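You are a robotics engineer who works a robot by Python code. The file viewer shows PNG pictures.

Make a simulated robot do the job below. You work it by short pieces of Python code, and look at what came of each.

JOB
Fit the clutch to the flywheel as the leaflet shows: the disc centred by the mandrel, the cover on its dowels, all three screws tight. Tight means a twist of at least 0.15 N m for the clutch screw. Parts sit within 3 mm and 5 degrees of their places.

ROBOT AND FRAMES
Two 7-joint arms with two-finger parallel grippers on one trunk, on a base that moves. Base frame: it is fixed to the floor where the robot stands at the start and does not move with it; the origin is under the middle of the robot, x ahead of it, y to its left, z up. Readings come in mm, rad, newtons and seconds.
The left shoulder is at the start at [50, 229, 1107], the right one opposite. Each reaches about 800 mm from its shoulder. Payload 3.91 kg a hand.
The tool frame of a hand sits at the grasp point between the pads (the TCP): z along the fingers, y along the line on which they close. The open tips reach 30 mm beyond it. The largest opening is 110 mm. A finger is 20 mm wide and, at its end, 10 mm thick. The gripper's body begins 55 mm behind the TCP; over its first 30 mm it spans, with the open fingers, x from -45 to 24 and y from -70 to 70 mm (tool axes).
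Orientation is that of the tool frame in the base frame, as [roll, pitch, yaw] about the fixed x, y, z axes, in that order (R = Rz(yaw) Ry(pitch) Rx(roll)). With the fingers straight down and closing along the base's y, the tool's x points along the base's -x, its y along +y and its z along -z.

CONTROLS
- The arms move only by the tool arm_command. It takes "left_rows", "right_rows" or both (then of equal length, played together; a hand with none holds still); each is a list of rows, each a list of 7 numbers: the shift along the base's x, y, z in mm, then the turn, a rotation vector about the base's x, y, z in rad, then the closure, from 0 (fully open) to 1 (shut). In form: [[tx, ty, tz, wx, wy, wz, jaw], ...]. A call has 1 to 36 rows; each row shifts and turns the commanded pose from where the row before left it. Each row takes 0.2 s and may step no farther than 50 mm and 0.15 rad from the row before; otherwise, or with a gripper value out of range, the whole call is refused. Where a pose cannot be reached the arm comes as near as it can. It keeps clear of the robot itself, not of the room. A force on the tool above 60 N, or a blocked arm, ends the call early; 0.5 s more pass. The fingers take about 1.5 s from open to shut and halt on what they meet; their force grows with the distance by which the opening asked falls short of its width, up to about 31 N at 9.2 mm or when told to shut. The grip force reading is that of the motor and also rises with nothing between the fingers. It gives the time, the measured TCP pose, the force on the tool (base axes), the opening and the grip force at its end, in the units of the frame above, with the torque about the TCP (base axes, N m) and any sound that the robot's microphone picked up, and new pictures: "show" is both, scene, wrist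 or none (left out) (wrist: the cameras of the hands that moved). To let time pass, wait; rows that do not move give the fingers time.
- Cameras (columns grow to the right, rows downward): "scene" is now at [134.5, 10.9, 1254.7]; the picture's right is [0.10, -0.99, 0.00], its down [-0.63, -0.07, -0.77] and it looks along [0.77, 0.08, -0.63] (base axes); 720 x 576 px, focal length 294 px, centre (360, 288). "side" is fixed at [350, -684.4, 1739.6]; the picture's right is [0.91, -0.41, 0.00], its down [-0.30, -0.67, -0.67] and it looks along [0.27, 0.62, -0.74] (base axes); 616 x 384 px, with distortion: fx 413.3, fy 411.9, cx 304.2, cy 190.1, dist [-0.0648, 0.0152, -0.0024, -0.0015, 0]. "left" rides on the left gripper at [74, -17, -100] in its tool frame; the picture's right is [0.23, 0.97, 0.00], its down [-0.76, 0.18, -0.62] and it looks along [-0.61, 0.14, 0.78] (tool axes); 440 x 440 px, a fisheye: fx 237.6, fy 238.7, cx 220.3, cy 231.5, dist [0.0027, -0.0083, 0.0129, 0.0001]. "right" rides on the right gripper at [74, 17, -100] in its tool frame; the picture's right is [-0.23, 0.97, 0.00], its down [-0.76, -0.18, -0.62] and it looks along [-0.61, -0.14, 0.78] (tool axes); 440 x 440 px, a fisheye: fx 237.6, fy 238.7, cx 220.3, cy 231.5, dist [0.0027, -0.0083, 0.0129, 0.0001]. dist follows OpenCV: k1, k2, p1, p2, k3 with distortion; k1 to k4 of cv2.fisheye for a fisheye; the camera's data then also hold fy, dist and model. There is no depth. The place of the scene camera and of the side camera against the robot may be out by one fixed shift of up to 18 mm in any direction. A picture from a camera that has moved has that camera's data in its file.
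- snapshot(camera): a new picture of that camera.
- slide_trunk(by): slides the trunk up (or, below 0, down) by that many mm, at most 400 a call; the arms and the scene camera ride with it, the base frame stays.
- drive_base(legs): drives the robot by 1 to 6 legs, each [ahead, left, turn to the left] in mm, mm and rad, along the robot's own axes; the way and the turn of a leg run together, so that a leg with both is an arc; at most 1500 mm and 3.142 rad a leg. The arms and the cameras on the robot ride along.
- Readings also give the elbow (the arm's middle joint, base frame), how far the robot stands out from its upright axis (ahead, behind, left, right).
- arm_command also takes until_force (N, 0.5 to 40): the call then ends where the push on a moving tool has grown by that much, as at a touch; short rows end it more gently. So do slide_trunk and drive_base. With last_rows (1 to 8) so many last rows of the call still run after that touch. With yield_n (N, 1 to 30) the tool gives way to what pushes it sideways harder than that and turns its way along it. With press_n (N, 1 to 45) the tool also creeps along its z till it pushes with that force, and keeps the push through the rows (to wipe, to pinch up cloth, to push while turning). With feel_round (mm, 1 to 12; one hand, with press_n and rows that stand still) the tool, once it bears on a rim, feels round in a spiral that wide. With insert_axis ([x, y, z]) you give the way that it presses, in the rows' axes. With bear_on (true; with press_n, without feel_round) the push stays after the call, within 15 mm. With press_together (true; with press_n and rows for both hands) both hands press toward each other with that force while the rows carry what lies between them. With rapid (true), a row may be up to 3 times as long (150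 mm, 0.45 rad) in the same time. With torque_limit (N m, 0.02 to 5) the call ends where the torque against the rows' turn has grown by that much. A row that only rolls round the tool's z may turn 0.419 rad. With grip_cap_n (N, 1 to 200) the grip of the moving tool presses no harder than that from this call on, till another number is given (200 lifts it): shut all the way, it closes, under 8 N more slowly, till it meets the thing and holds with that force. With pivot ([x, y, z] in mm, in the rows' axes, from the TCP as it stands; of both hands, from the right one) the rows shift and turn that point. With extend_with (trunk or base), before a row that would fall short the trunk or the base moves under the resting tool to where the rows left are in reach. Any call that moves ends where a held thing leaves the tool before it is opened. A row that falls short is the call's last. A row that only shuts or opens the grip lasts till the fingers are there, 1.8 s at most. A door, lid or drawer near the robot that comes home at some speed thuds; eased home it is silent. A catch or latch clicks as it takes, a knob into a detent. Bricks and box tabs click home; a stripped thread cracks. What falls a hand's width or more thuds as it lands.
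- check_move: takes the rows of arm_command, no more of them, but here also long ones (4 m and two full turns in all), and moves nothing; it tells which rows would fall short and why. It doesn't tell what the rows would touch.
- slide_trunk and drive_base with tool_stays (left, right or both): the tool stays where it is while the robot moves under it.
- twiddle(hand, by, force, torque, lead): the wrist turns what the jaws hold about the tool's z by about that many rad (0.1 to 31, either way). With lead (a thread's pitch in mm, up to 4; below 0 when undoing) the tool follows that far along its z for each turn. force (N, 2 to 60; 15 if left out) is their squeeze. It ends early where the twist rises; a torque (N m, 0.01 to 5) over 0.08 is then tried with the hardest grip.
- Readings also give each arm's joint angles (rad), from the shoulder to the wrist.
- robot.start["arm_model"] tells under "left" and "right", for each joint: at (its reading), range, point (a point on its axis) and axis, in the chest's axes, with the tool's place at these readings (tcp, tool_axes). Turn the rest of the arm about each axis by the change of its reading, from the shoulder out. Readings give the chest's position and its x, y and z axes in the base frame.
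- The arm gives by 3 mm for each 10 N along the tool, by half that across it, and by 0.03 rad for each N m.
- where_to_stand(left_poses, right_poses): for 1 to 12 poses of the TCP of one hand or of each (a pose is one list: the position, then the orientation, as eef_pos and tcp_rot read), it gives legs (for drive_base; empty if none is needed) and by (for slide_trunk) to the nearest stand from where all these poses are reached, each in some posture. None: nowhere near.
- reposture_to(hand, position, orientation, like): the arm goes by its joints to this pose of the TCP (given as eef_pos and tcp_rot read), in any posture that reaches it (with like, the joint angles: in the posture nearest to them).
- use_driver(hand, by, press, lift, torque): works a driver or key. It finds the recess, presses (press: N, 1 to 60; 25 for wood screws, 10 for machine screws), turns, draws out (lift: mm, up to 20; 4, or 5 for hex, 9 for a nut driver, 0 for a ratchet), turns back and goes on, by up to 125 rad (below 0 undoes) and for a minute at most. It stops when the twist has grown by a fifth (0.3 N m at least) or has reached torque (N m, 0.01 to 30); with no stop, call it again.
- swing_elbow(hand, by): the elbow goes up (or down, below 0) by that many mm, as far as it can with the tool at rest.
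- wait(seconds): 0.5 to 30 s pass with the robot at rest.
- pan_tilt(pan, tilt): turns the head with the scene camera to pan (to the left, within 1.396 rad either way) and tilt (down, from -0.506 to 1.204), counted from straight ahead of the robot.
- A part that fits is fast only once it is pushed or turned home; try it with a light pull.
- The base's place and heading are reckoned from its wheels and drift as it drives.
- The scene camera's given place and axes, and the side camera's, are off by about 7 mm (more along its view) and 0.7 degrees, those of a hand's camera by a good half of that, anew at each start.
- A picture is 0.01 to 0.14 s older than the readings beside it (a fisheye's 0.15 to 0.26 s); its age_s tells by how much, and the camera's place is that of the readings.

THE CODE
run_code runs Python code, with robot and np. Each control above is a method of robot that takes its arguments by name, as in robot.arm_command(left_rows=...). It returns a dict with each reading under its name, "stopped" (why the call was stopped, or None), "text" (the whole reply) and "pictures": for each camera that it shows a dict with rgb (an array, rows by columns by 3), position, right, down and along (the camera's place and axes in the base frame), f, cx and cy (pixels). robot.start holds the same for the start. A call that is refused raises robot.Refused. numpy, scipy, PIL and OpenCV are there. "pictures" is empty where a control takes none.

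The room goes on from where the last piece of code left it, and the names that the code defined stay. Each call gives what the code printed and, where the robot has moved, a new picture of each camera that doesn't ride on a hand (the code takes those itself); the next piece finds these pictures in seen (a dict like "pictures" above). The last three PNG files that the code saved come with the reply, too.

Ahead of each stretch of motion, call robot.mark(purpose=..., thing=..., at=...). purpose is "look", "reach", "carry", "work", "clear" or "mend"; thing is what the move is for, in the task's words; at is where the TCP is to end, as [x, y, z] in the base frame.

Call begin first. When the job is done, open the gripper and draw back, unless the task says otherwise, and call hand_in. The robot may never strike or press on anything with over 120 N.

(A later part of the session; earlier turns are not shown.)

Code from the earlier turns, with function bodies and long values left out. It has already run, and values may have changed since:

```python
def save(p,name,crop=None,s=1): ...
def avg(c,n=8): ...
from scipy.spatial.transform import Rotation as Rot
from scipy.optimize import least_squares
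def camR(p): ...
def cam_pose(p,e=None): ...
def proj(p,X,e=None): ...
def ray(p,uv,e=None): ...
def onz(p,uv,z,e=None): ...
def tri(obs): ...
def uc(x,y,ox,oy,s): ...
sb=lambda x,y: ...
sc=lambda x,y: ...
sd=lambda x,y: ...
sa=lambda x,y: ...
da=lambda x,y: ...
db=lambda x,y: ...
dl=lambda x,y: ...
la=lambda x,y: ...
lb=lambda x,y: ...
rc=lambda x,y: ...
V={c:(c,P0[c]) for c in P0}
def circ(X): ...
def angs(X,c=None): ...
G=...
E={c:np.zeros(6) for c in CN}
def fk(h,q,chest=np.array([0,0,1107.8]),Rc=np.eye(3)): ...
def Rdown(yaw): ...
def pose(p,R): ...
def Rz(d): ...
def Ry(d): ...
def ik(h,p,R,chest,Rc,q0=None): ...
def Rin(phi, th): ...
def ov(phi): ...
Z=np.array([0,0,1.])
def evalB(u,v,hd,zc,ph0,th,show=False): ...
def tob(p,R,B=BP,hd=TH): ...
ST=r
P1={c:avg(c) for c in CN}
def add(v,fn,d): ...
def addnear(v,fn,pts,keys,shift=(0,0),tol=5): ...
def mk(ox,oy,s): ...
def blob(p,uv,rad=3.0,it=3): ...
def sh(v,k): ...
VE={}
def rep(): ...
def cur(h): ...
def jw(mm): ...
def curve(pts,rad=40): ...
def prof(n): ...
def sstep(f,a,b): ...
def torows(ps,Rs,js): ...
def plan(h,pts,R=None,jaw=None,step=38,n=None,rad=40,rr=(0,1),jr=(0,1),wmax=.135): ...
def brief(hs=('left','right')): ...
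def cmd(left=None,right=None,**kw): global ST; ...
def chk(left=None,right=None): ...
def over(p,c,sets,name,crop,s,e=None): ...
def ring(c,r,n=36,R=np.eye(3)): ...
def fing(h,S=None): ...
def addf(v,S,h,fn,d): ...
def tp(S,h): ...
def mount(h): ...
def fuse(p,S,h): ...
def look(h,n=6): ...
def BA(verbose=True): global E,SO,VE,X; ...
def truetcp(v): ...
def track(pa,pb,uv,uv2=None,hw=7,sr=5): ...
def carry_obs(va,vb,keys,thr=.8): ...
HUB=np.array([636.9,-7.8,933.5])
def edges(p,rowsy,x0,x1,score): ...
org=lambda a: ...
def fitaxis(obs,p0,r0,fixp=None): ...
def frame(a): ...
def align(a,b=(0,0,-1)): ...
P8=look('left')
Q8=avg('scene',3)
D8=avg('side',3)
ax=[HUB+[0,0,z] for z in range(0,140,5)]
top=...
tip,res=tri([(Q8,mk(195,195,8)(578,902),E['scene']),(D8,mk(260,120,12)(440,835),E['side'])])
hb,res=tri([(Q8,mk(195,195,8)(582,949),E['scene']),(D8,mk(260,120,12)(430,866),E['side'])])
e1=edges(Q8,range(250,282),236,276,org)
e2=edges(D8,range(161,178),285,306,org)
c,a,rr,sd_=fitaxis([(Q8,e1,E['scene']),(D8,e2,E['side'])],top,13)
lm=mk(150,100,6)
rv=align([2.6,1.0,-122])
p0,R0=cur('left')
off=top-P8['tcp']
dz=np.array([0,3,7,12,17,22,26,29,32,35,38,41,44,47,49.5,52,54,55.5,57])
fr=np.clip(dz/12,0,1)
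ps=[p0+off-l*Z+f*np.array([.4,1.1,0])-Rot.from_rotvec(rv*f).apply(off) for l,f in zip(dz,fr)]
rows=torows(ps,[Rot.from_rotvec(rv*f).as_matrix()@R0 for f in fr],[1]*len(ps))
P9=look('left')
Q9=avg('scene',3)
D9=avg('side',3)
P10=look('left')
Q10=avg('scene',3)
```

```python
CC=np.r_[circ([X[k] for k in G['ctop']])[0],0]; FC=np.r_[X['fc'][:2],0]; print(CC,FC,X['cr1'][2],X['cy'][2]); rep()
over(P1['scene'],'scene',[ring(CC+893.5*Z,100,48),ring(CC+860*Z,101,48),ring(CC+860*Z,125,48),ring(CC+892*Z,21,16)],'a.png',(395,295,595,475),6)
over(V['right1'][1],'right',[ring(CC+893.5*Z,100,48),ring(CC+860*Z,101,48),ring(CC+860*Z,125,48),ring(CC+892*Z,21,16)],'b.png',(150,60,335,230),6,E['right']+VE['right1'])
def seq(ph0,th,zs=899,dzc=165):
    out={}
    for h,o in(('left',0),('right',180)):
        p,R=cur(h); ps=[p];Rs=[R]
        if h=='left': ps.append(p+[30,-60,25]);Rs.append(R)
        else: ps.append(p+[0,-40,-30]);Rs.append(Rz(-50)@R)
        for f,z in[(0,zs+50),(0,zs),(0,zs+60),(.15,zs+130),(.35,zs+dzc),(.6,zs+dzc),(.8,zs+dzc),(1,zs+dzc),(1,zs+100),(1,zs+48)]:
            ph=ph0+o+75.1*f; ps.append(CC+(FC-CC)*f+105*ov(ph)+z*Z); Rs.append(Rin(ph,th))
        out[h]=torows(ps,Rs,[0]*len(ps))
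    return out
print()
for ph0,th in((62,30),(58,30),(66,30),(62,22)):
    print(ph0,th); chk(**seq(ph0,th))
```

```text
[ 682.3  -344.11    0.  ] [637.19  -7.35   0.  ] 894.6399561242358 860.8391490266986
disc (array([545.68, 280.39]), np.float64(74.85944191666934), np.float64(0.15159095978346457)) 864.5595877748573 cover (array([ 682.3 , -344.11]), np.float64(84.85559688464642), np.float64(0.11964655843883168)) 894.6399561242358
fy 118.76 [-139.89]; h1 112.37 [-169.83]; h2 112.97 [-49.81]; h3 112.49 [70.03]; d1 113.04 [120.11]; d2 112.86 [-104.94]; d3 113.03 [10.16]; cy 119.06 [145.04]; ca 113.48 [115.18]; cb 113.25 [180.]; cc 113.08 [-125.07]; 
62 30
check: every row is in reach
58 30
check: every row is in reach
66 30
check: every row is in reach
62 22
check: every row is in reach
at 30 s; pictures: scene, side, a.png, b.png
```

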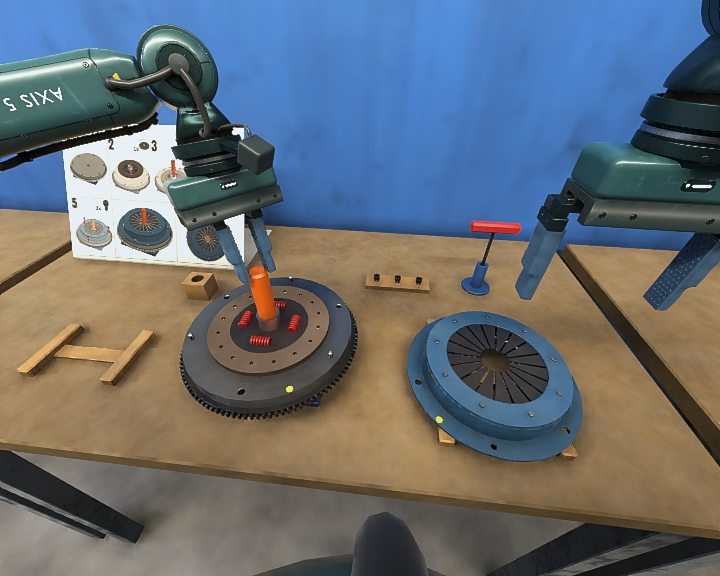

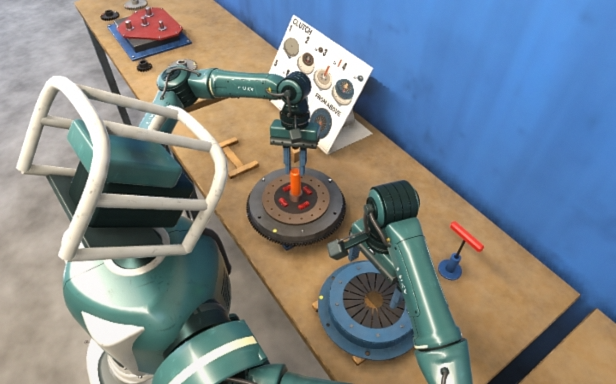

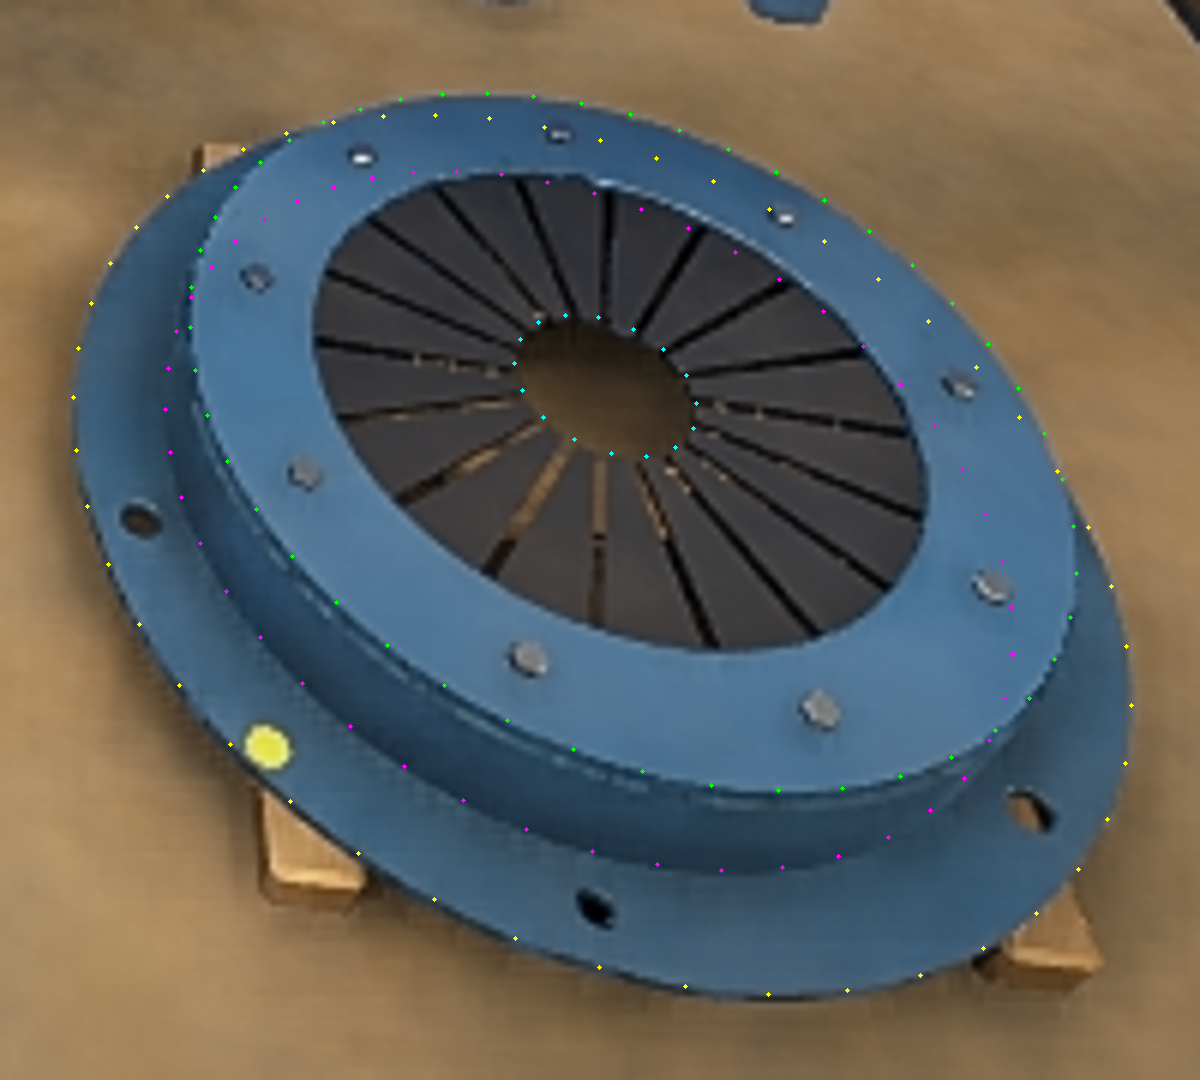

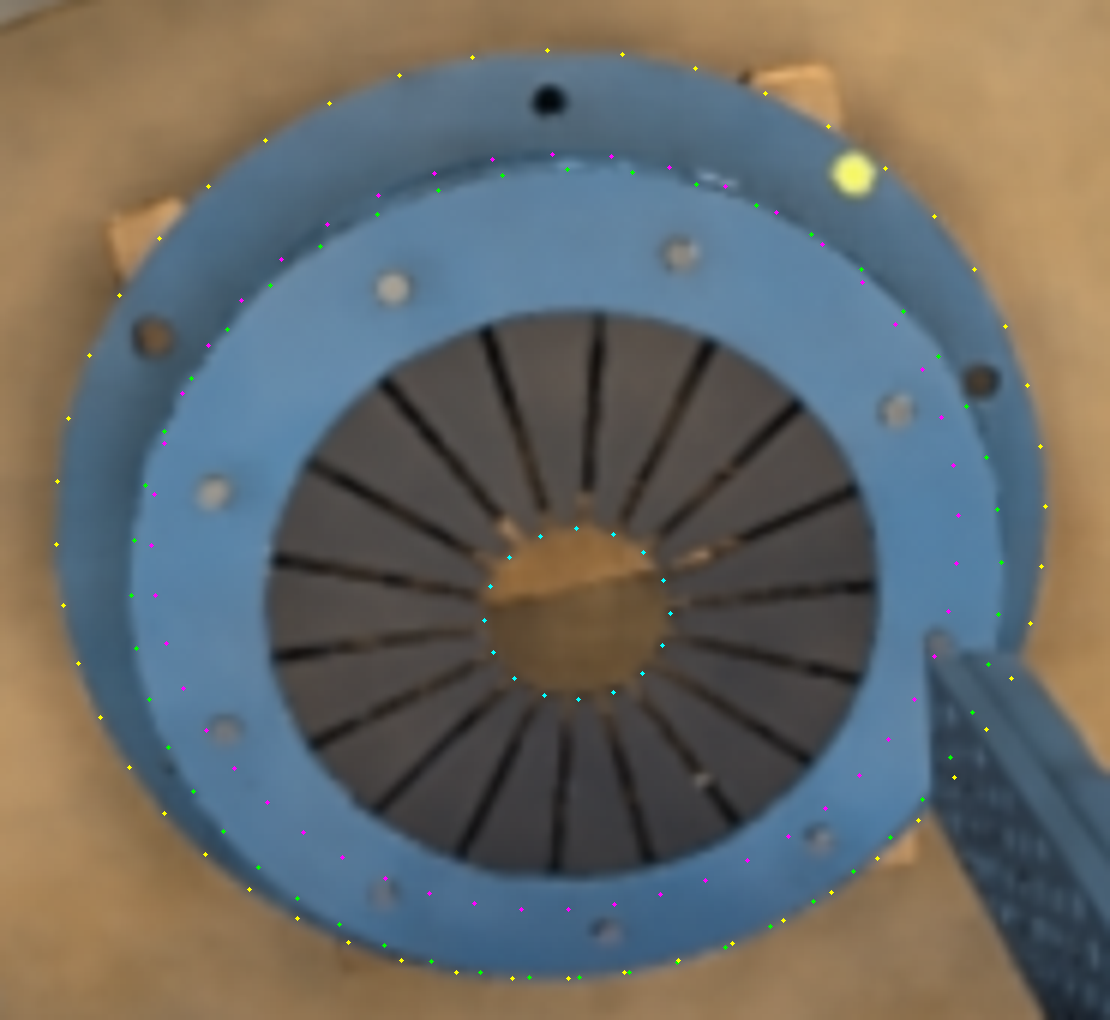

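```python
PH0=62;THT=30
p,_=cur('left')
robot.mark(purpose='clear',thing='mandrel',at=list(map(float,p)))
cmd(left=[[0,0,4,0,0,0,1],[0,0,0,0,0,0,jw(48)]])
p,_=cur('left')
tl=CC+116*ov(PH0); tr=CC+116*ov(PH0+180)
for n in range(14,37):
    rl_=plan('left',[p+[3,5,50],tl+1040*Z,tl+915*Z],Rin(PH0,THT),0,n=n,rad=60,rr=(.08,.9),jr=(.1,.7))
    rr_=plan('right',[tr+1010*Z,tr+915*Z],Rin(PH0+180,THT),0,n=n,rad=60)
    if max(np.linalg.norm(np.array(r_)[:,3:6],axis=1).max() for r_ in(rl_,rr_))<.145: break
print(n); print((p+np.cumsum(np.array(rl_)[:,:3],0))[:8])
t=chk(left=rl_,right=rr_)
if 'every row' in t:
    robot.mark(purpose='reach',thing='clutch cover',at=list(map(float,tr+915*Z)))
    cmd(left=rl_,right=rr_)
    L11=look('left');R11=look('right');Q11=avg('scene',3)
    sets=[ring(CC+893.5*Z,100,72),ring(CC+860.3*Z,125,72),[CC+113*ov(a)+860.3*Z for a in(45,115,180,235,295,355)]]
    over(L11,'left',sets,'a.png',(0,0,440,330),2.5);over(R11,'right',sets,'b.png',(0,0,440,330),2.5)
```

```text
t 30.8 stopped: None chest [241.1, -250.4, 1108.2]
left [639.5, -2.4, 1031.2] [-3.097, -0.231, -2.189] F [0.5, -0.4, -0.5] M [-0.02, 0.01, 0.0] w 47.6 g 0.0 q [1.827, 0.815, -1.567, 1.742, -1.141, 1.646, -1.386]
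  > left joints allow a turn about the tool's z of: [1.571, -4.712]
20
[[ 639.73   -2.02 1035.03]
 [ 640.4    -0.9  1046.15]
 [ 642.02   -0.65 1063.34]
 [ 649.7   -17.15 1073.72]
 [ 658.78  -39.69 1073.65]
 [ 667.6   -62.46 1070.23]
 [ 676.37  -85.19 1066.39]
 [ 685.14 -107.92 1062.56]]
check: every row is in reach
t 35.3 stopped: None chest [241.2, -250.4, 1107.7]
left [736.3, -242.0, 917.4] [-3.141, -0.517, -2.057] F [0.8, 0.1, 0.6] M [-0.03, 0.03, 0.0] w 108.0 g 0.1 q [1.538, 0.082, -1.604, 1.052, -1.08, 1.375, -1.321]
right [627.7, -445.2, 914.0] [3.139, -0.523, 1.088] F [0.4, -0.3, 0.0] M [0.01, 0.0, 0.01] w 109.8 g 0.0 q [1.41, 1.567, -1.531, 2.389, -1.606, 0.969, -0.106]
  > left joints allow a turn about the tool's z of: [1.745, -4.712]
  > right joints allow a turn about the tool's z of: [2.967, -2.793]
at 35 s; pictures: scene, side, a.png, b.png
```

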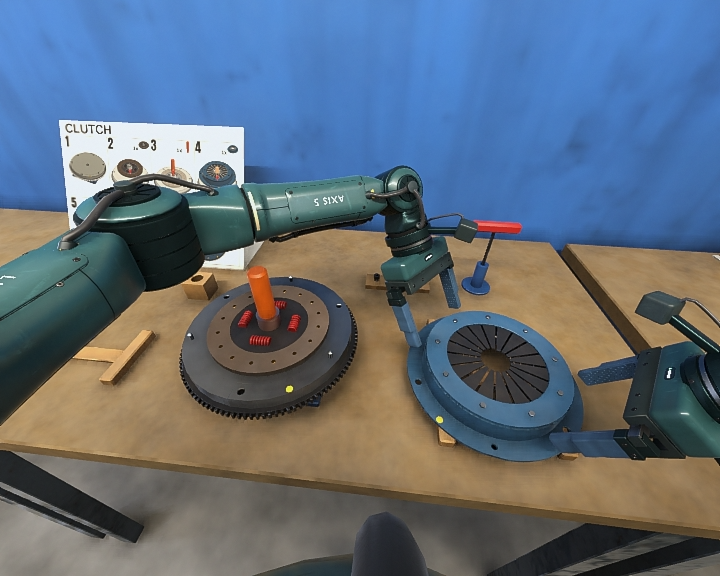

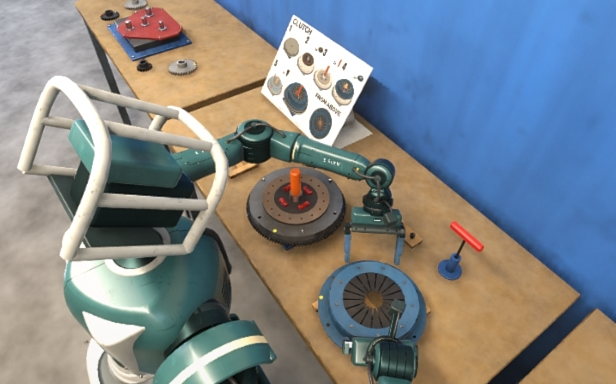

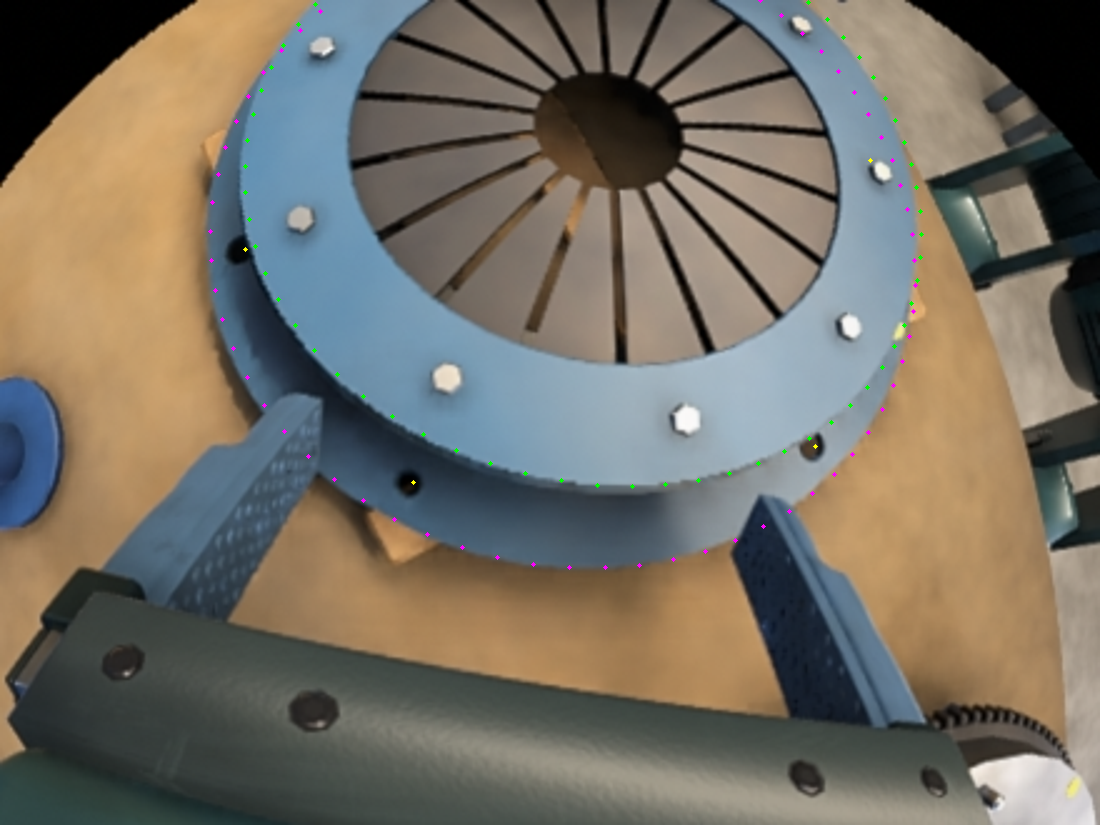

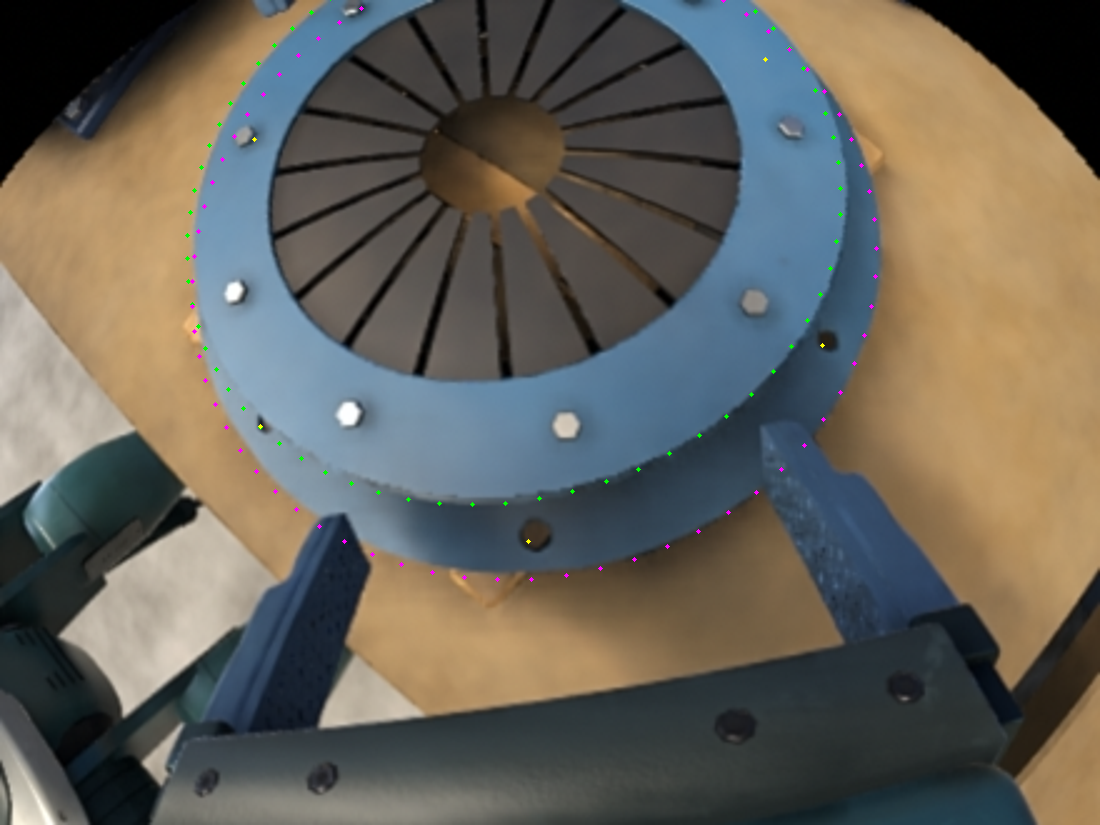

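```python
S11=ST
V['left11']=('left',L11);V['right11']=('right',R11)
f25=mk(0,0,2.5)
add('left11',f25,{'cr7':(447,379),'cr8':(686,420),'cr9':(849,326),'cr1':(881,171),'cr2':(801,24),'cr6':(301,218),'cr5':(322,46),'cd':(409,483),'ca':(812,446)})
add('right11',f25,{'cr3':(567,425),'cr4':(754,301),'cr5':(791,127),'cr2':(349,413),'cr1':(235,292),'cr9':(244,135),'cc':(535,535),'ce':(827,341)})
BA(['fc','cc','cd','cr3','cr8']);rep(); print()
for v in V:
    if 'tcp' in V[v][1]: print(v,truetcp(v)-V[v][1]['tcp'],VE[v][3:]*1000)
for h,v in(('left','left11'),('right','right11')): print(h,truetcp(v),cur(h)[0],V[v][1]['tcp'])
```

```text
scene [ 4.4  10.85  7.13] [ -5.22   6.73 -12.48] +- [0.7  0.87 0.84 1.3  1.26 1.09]
side [5.3  2.01 5.99] [ 5.    3.43 -5.06] +- [1.97 2.33 1.68 2.15 1.91 1.75]
left [2.09 2.36 7.31] [-1.89  2.48 -7.29] +- [0.24 0.38 0.87 1.38 1.15 1.06]
right [-0.9  -0.6  -3.61] [-2.71  2.21  6.  ] +- [0.37 0.45 0.9  1.73 1.58 1.25]
cost 142.66671536251528 505 {0: array([-3.83,  4.22, -0.11])} pad 0.7836510835505066 29.73788209098145 fing res 1.4768177039187267
fc [637.96  -6.92 905.37] [0.47 0.47 0.98] {'scene': 0.2, 'side': 0.3, 'left': 0.2, 'scene1': 0.2, 'left1': 0.3}
cc [ 619.14 -436.82  859.59] [0.47 0.48 1.02] {'scene': 0.2, 'side': 0.1, 'right': 0.3, 'scene1': 0.5, 'right1': 0.4, 'right11': 0.1}
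cr3 [ 648.44 -421.26  894.  ] [0.45 0.46 0.99] {'scene': 0.2, 'side': 0.2, 'scene1': 0.3, 'right1': 0.1, 'right11': 0.1}
cr8 [ 690.81 -259.23  894.15] [0.42 0.37 0.98] {'scene': 0.0, 'side': 0.0, 'left': 0.2, 'scene1': 0.1, 'left1': 0.3, 'left11': 0.1}
cd [ 762.85 -263.82  861.62] [0.51 0.42 1.47] {'left1': 0.8, 'left11': 0.2}
disc (array([545.71, 281.07]), np.float64(74.988471763528), np.float64(0.15109324790622575)) 863.6687205497462 cover (array([ 683.74, -343.98]), np.float64(84.94847160676746), np.float64(0.0672840497141682)) 894.1173515381261
fy 118.94 [-139.76]; h1 112.55 [-169.7]; h2 113.09 [-49.71]; h3 112.7 [70.15]; d1 113.2 [120.26]; d2 113.05 [-104.83]; d3 113.22 [10.29]; cy 118.99 [145.14]; ca 113.2 [115.08]; cb 113.18 [-179.84]; cc 113.11 [-124.83]; 
left [-0.22 -0.33 -0.02] [ 0.07 -0.01  0.58]
right [0.1  0.44 0.09] [-0.13  0.28 -0.26]
left1 [ 0.4  -0.24  1.04] [ 0.04 -0.78 -0.69]
right1 [ 0.12 -0.14  0.53] [-0.29  0.08  0.07]
left2 [ 0.13  0.01 -0.76] [-0.09  0.32 -0.3 ]
left4 [-0.35  0.13  0.02] [ 0.51 -0.05 -0.38]
left5 [ 0.85 -0.07  0.03] [-0.12  0.35 -0.56]
left11 [-0.24  0.41 -0.67] [-0.49 -0.02  0.7 ]
right11 [-0.8  -0.14 -0.15] [-0.07 -0.27  0.15]
left [ 735.58 -241.85  916.47] [ 736.3 -242.   917.4] [ 735.82 -242.26  917.14]
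right [ 626.92 -445.51  914.02] [ 627.7 -445.2  914. ] [ 627.72 -445.37  914.16]
at 35 s; pictures: none, as the robot has not moved
```

```python
CC=np.r_[circ([X[k] for k in G['ctop']])[0],0]; FC=np.r_[X['fc'][:2],0]
dl_=CC+108.8*ov(PH0)+897*Z-truetcp('left11'); dr_=CC+108.8*ov(PH0+180)+897*Z-truetcp('right11'); print(dl_,dr_)
robot.mark(purpose='reach',thing='clutch cover',at=list(map(float,CC+108*ov(PH0+180)+897*Z)))
fx=np.diff([0,.1,.35,.7,.92,1]); fz=np.diff([0,.2,.6,.87,1,1])
def mkrows(d): return [[float(d[0]*a),float(d[1]*a),float(d[2]*b),0,0,0,0] for a,b in zip(fx,fz)]
cmd(left=mkrows(dl_),right=mkrows(dr_))
still=[[0,0,0,0,0,0,0]]
robot.mark(purpose='work',thing='clutch cover',at=list(map(float,CC+107*ov(PH0+180)+897*Z)))
cmd(left=still*5,right=still*5,press_n=20,press_together=True)
L12=look('left');R12=look('right');Q12=avg('scene',3)
sets=[ring(CC+893*Z,100,72),ring(CC+859.6*Z,125,72),[CC+113*ov(a)+859.6*Z for a in(45,115,180,235,295,355)]]
over(L12,'left',sets,'a.png',(0,0,440,330),2.5);over(R12,'right',sets,'b.png',(0,0,440,330),2.5)
```

```text
[ -0.77  -6.06 -19.47] [  5.74   5.47 -17.02]
t 36.8 stopped: None chest [242.4, -251.1, 1107.4]
left [735.8, -246.9, 895.3] [-3.141, -0.517, -2.06] F [0.6, 1.3, -0.9] M [0.09, -0.01, -0.08] w 108.1 g 0.4 q [1.52, 0.063, -1.648, 1.037, -1.07, 1.335, -1.342]
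right [633.5, -441.0, 897.5] [3.139, -0.521, 1.088] F [-0.2, -0.4, 0.1] M [-0.01, 0.0, -0.01] w 109.8 g 0.0 q [1.374, 1.529, -1.557, 2.365, -1.667, 0.927, -0.086]
  > left joints allow a turn about the tool's z of: [1.571, -4.712]
  > right joints allow a turn about the tool's z of: [2.967, -2.793]
t 38.1 stopped: None chest [241.0, -251.3, 1106.7]
left [733.9, -248.0, 896.8] [3.141, -0.497, -2.06] F [6.2, 17.0, 0.0] M [0.35, -0.16, -0.36] w 109.1 g 3.3 q [1.527, 0.058, -1.653, 1.04, -1.082, 1.337, -1.332]
right [634.8, -438.8, 897.2] [3.138, -0.499, 1.088] F [-11.8, -21.3, 3.5] M [-0.44, 0.08, 0.11] w 109.8 g 0.3 q [1.377, 1.506, -1.55, 2.36, -1.676, 0.962, -0.061]
  > left_mean force: [5.59, 13.64, -0.14]
  > right_mean force: [-9.47, -16.37, 3.07]
  > left joints allow a turn about the tool's z of: [1.745, -4.712]
  > right joints allow a turn about the tool's z of: [2.967, -2.967]
at 38 s; pictures: scene, side, a.png, b.png
```

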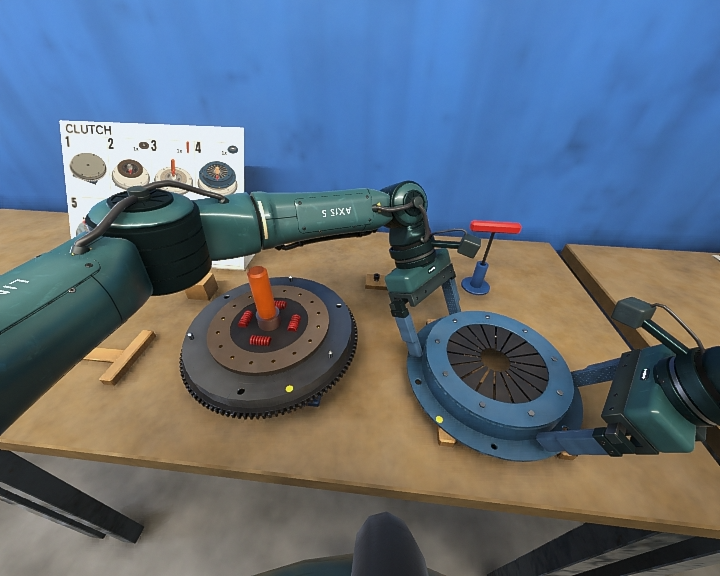

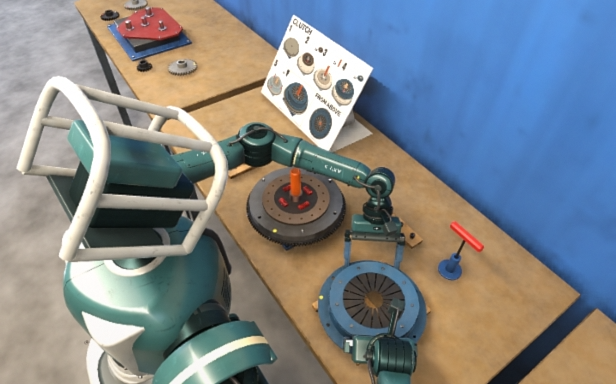

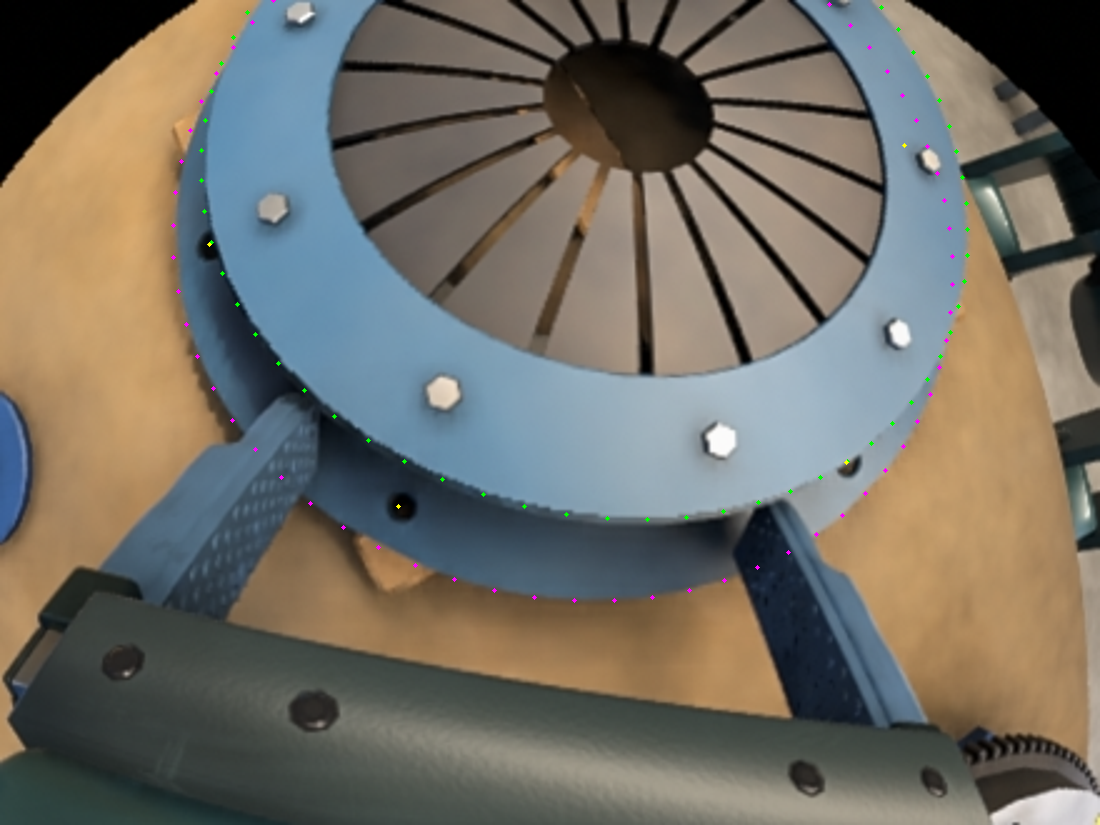

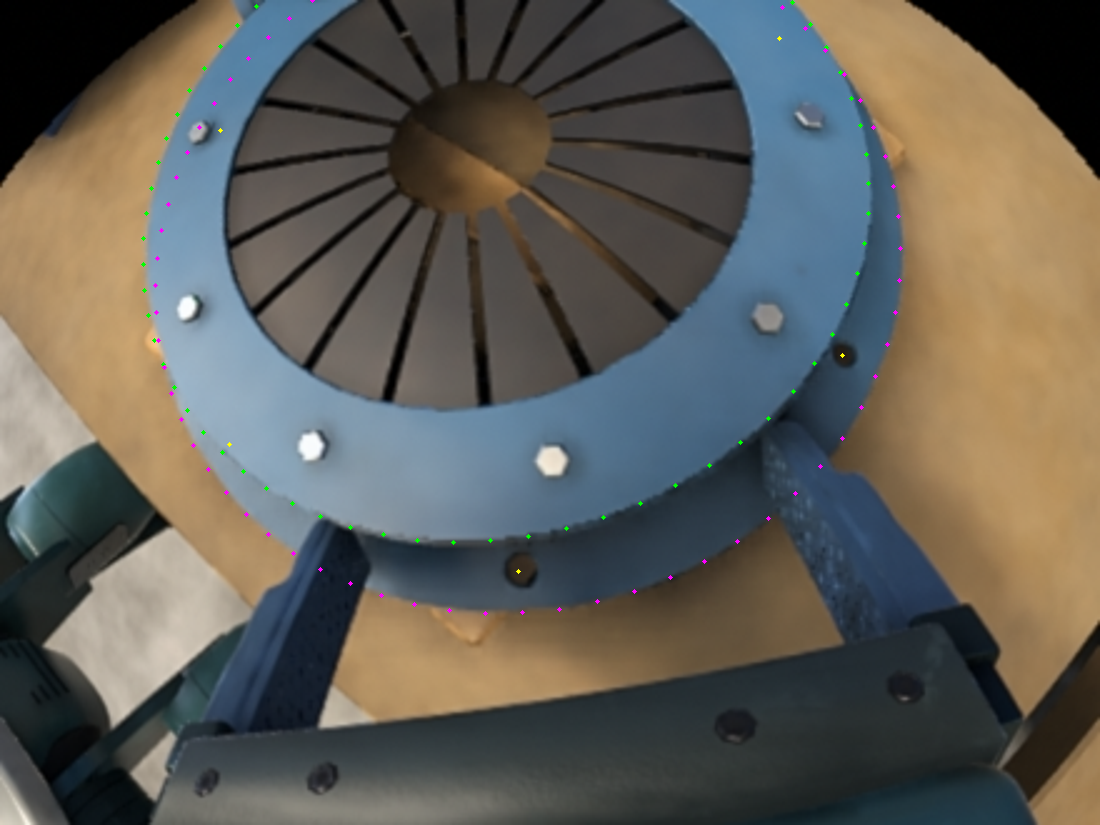

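```python
robot.mark(purpose='carry',thing='clutch cover',at=list(map(float,CC+107*ov(PH0+180)+912*Z)))
rows=still*3+[[0,0,z,0,0,0,0] for z in(1,2,3,3.5,3.5,2.5,1.5)]
cmd(left=rows,right=rows,press_n=38,press_together=True)
L13=look('left');R13=look('right');Q13=avg('scene',3)
for a,b,pts in((L12,L13,[(443,393),(719,440),(273,208),(898,333)]),(R12,R13,[(552,460),(312,445),(767,317),(189,307)])):
    print([np.round(np.array(track(a,b,f25(*q),sr=10)[0])-f25(*q),1) for q in pts])
save(L13,'a.png',(0,0,440,330),2.5);save(R13,'b.png',(0,0,440,330),2.5);save(Q13,'c.png',(370,250,650,480),4.5)
```

```text
t 40.5 stopped: None chest [243.1, -252.6, 1106.9]
left [736.7, -247.9, 909.4] [-3.137, -0.462, -2.049] F [13.9, 32.8, -7.6] M [0.79, -0.67, -0.21] w 110.2 g 6.0 q [1.56, 0.063, -1.651, 1.07, -1.098, 1.342, -1.285]
right [637.7, -436.3, 906.1] [-3.114, -0.458, 1.054] F [-15.1, -32.2, -13.2] M [-0.8, 0.84, -0.32] w 109.9 g 0.5 q [1.403, 1.468, -1.518, 2.346, -1.632, 1.042, -0.017]
  > left joints allow a turn about the tool's z of: [1.745, -4.712]
  > right joints allow a turn about the tool's z of: [2.967, -2.967]
[array([-6.3,  1.1]), array([-0.3, -6.3]), array([3.2, 2.4]), array([-9.7, 10.3])]
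[array([-1.8,  2.4]), array([3.7, 0.2]), array([-4.2,  5.9]), array([5.8, 0.9])]
at 41 s; pictures: scene, side, a.png, b.png, c.png
```

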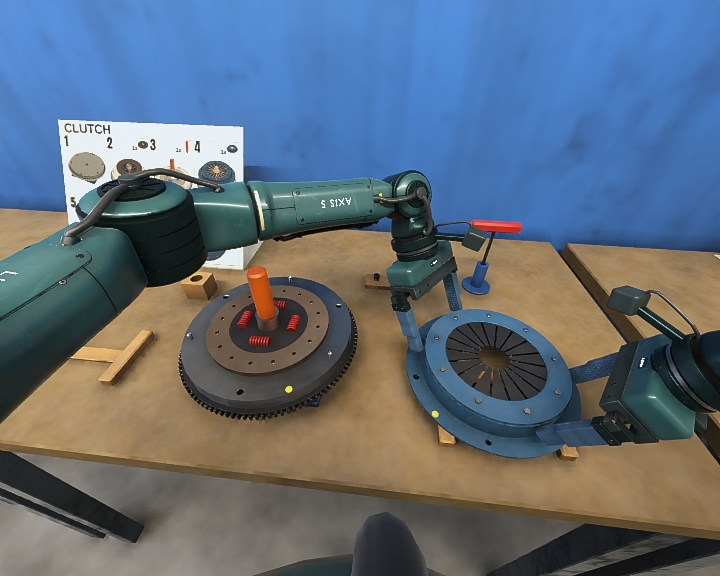

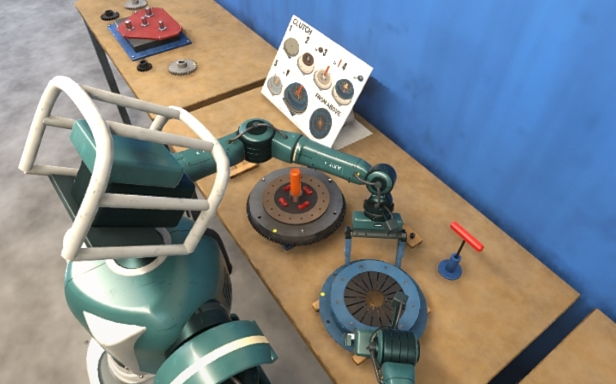

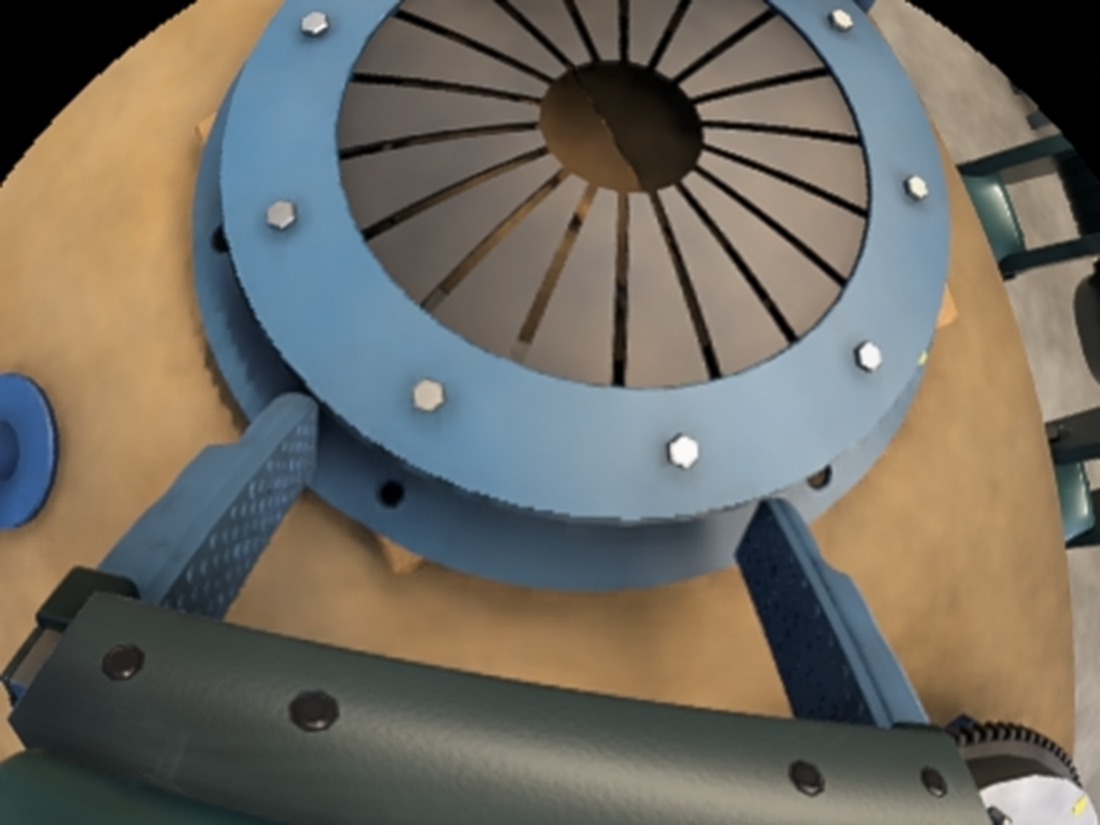

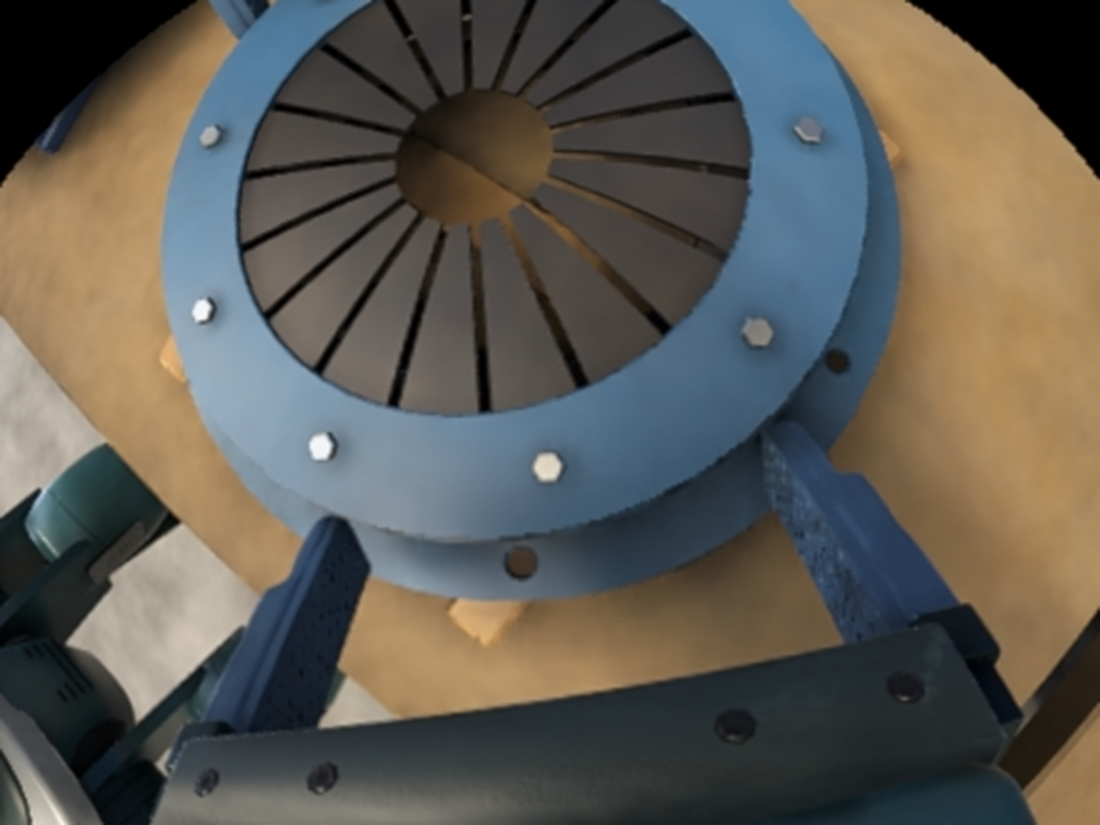

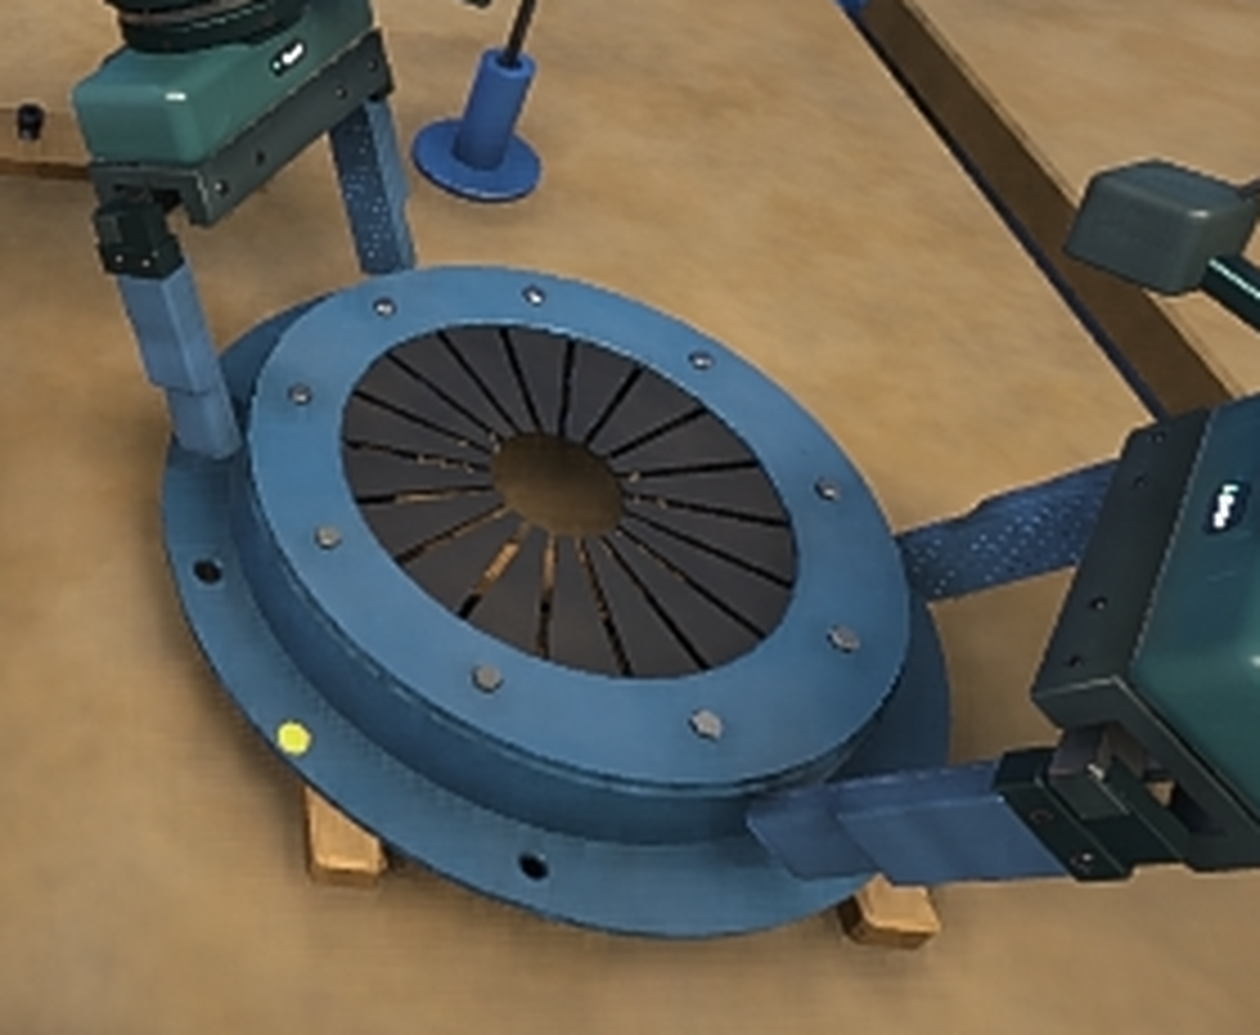

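```python
# cover model: origin at flange top centre, x toward the yellow mark
CM={'cr%d'%(i+1):85*ov(20+40*i)+34.4*Z for i in range(9)}
CM.update({'cy':119*ov(0),'ca':113.1*ov(-30),'cb':113.1*ov(35),'cc':113.1*ov(90),'ce':113.1*ov(150),'cf':113.1*ov(210),'cd':113.1*ov(260)})
def fitbody(M,obs,t0,yaw0):
    def f(x):
        R=Rot.from_rotvec(x[3:]).as_matrix()@Rz(yaw0)
        return np.concatenate([(proj(p,np.array([M[k] for k in d])@R.T+x[:3],e)-np.array(list(d.values()))).ravel() for p,e,d in obs])
    s=least_squares(f,np.r_[t0,0,0,0],loss='soft_l1',f_scale=.5,x_scale=[1,1,1,.01,.01,.01]); R=Rot.from_rotvec(s.x[3:]).as_matrix()@Rz(yaw0)
    return s.x[:3],R,np.sqrt(np.mean(s.fun**2))
def show(nm,t,R,r): print(nm,t,'yaw',np.degrees(np.arctan2(R[1,0],R[0,0])).round(2),'normal(deg)',np.degrees(R[:2,2]),'rms',round(r,2))
def dd_(fn,d): return {k:fn(*q) for k,q in d.items()}
oL=(L13,E['left'],dd_(f25,{'cr7':(428,395),'cr8':(683,451),'cr9':(869,356),'cr1':(916,187),'cr2':(841,19),'cr6':(282,214),'cr5':(315,23),'cd':(391,493)}))
oR=(R13,E['right'],dd_(f25,{'cr3':(548,466),'cr4':(758,332),'cr5':(809,129),'cr2':(322,446),'cr1':(203,310),'cr9':(210,135),'cc':(521,563),'ce':(837,360)}))
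oS=(Q13,E['scene'],dd_(mk(370,250,4.5),{'cy':(293,738),'ca':(208,572),'cb':(534,866),'cr1':(487,677),'cr2':(706,722),'cr3':(844,637),'cr4':(828,489),'cr5':(701,358),'cr6':(535,294),'cr7':(385,304),'cr8':(300,393),'cr9':(328,536)}))
def tips(p): return np.array([[x,s*(p['w']/2+1),30] for s in(-1,1) for x in(10,-10)])@p['R'].T+p['tcp']
def polar(Y): return np.c_[np.hypot(Y[:,0],Y[:,1]),np.degrees(np.arctan2(Y[:,1],Y[:,0])),Y[:,2]]
for nm,o in(('L',oL),('R',oR),('S',oS)):
    t,R,r=fitbody(CM,[o],CC+865*Z,145); show(nm,t,R,r)
    if nm!='S': print(polar((tips(o[0])-t)@R))
t,R,r=fitbody(CM,[oL,oR,oS],CC+865*Z,145); show('all',t,R,r); print('rim z',ring(t,125,12,R)[:,2])
oL0=(L12,E['left'],dd_(f25,{'cr7':(443,393),'cr8':(719,440),'cr9':(898,333),'cr1':(930,160),'cr6':(273,208),'cr5':(301,13),'cd':(402,507)}))
oR0=(R12,E['right'],dd_(f25,{'cr3':(552,460),'cr4':(767,317),'cr5':(809,116),'cr2':(312,445),'cr1':(189,307),'cr9':(199,131),'cc':(521,569),'ce':(845,354)}))
for nm,o in(('L0',oL0),('R0',oR0)):
    t,R,r=fitbody(CM,[o],CC+865*Z,145); show(nm,t,R,r); print(polar((tips(o[0])-t)@R))
```

```text
L [ 687.61 -342.93  860.57] yaw 142.87 normal(deg) [ 0.16 -0.18] rms 0.16
[[ 101.21 -113.71   26.91]
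 [ 116.57 -108.88   17.95]
 [ 101.43  -46.47   26.1 ]
 [ 116.7   -51.38   17.14]]
R [ 688.26 -342.75  860.28] yaw 142.84 normal(deg) [ 0.2  -0.12] rms 0.2
[[100.87  64.64  24.62]
 [116.32  69.46  15.77]
 [100.94 131.97  22.16]
 [116.19 126.98  13.31]]
S [ 687.33 -341.98  860.33] yaw 142.9 normal(deg) [0.04 0.03] rms 0.21
all [ 687.89 -342.67  860.31] yaw 142.92 normal(deg) [ 0.01 -0.16] rms 0.46
rim z [860.54 860.38 860.2  860.05 859.97 859.98 860.08 860.24 860.42 860.57 860.65 860.64]
L0 [ 682.9  -344.1   859.67] yaw 145.11 normal(deg) [ 0.12 -0.34] rms 0.19
[[ 101.61 -116.08   15.56]
 [ 116.76 -111.42    5.95]
 [ 102.1   -49.98   15.03]
 [ 117.14  -54.71    5.42]]
R0 [ 684.56 -343.83  860.08] yaw 145.09 normal(deg) [ 0.09 -0.09] rms 0.16
[[101.1   63.74  15.57]
 [116.15  68.54   6.02]
 [101.36 130.78  16.17]
 [116.42 126.     6.62]]
at 41 s; pictures: none, as the robot has not moved
```

```python
ST=robot.wait(seconds=1.0); brief()
def retrack(o,p,sr=8):
    d={}
    for k,uv in o[2].items():
        u,s=track(o[0],p,uv,sr=sr,hw=9 if p.get('model')=='fisheye' else 5)
        if s>.75: d[k]=u
    return (p,o[1],d)
oL=retrack(oL,look('left'));oR=retrack(oR,look('right'));oS=retrack(oS,avg('scene',3))
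def covrep(t0,y0):
    for nm,o in(('L',oL),('R',oR),('S',oS)):
        t,R,r=fitbody(CM,[o],t0,y0); show(nm+str(len(o[2])),t,R,r)
        if nm!='S': print('   tips',polar((tips(o[0])-t)@R)[[0,2]].ravel())
covrep(CC+865*Z,145)
```

```text
t 41.5 stopped: None chest [242.6, -252.6, 1107.0]
left [735.3, -249.3, 913.6] [-3.136, -0.472, -2.047] F [12.9, 32.0, -2.5] M [0.66, -0.46, -0.17] w 110.2 g 6.1 q [1.562, 0.063, -1.646, 1.066, -1.091, 1.346, -1.285]
right [637.7, -435.3, 907.6] [-3.117, -0.463, 1.057] F [-15.2, -32.0, -10.2] M [-0.72, 0.8, -0.2] w 109.9 g 0.3 q [1.403, 1.47, -1.518, 2.346, -1.632, 1.037, -0.021]
  > left_mean force: [13.59, 32.14, -3.24]
  > right_mean force: [-15.09, -32.75, -10.95]
L8 [ 687.42 -342.33  861.06] yaw 142.78 normal(deg) [-0.11 -0.18] rms 0.23
   tips [  99.31 -114.51   30.5    99.12  -45.65   30.09]
R8 [ 688.19 -342.09  861.03] yaw 142.76 normal(deg) [ 0.12 -0.35] rms 0.3
   tips [100.84  64.76  25.89 100.86 132.14  23.88]
S11 [ 686.67 -341.52  861.16] yaw 142.93 normal(deg) [ 0.06 -0.12] rms 0.21
at 42 s; pictures: scene, side
```

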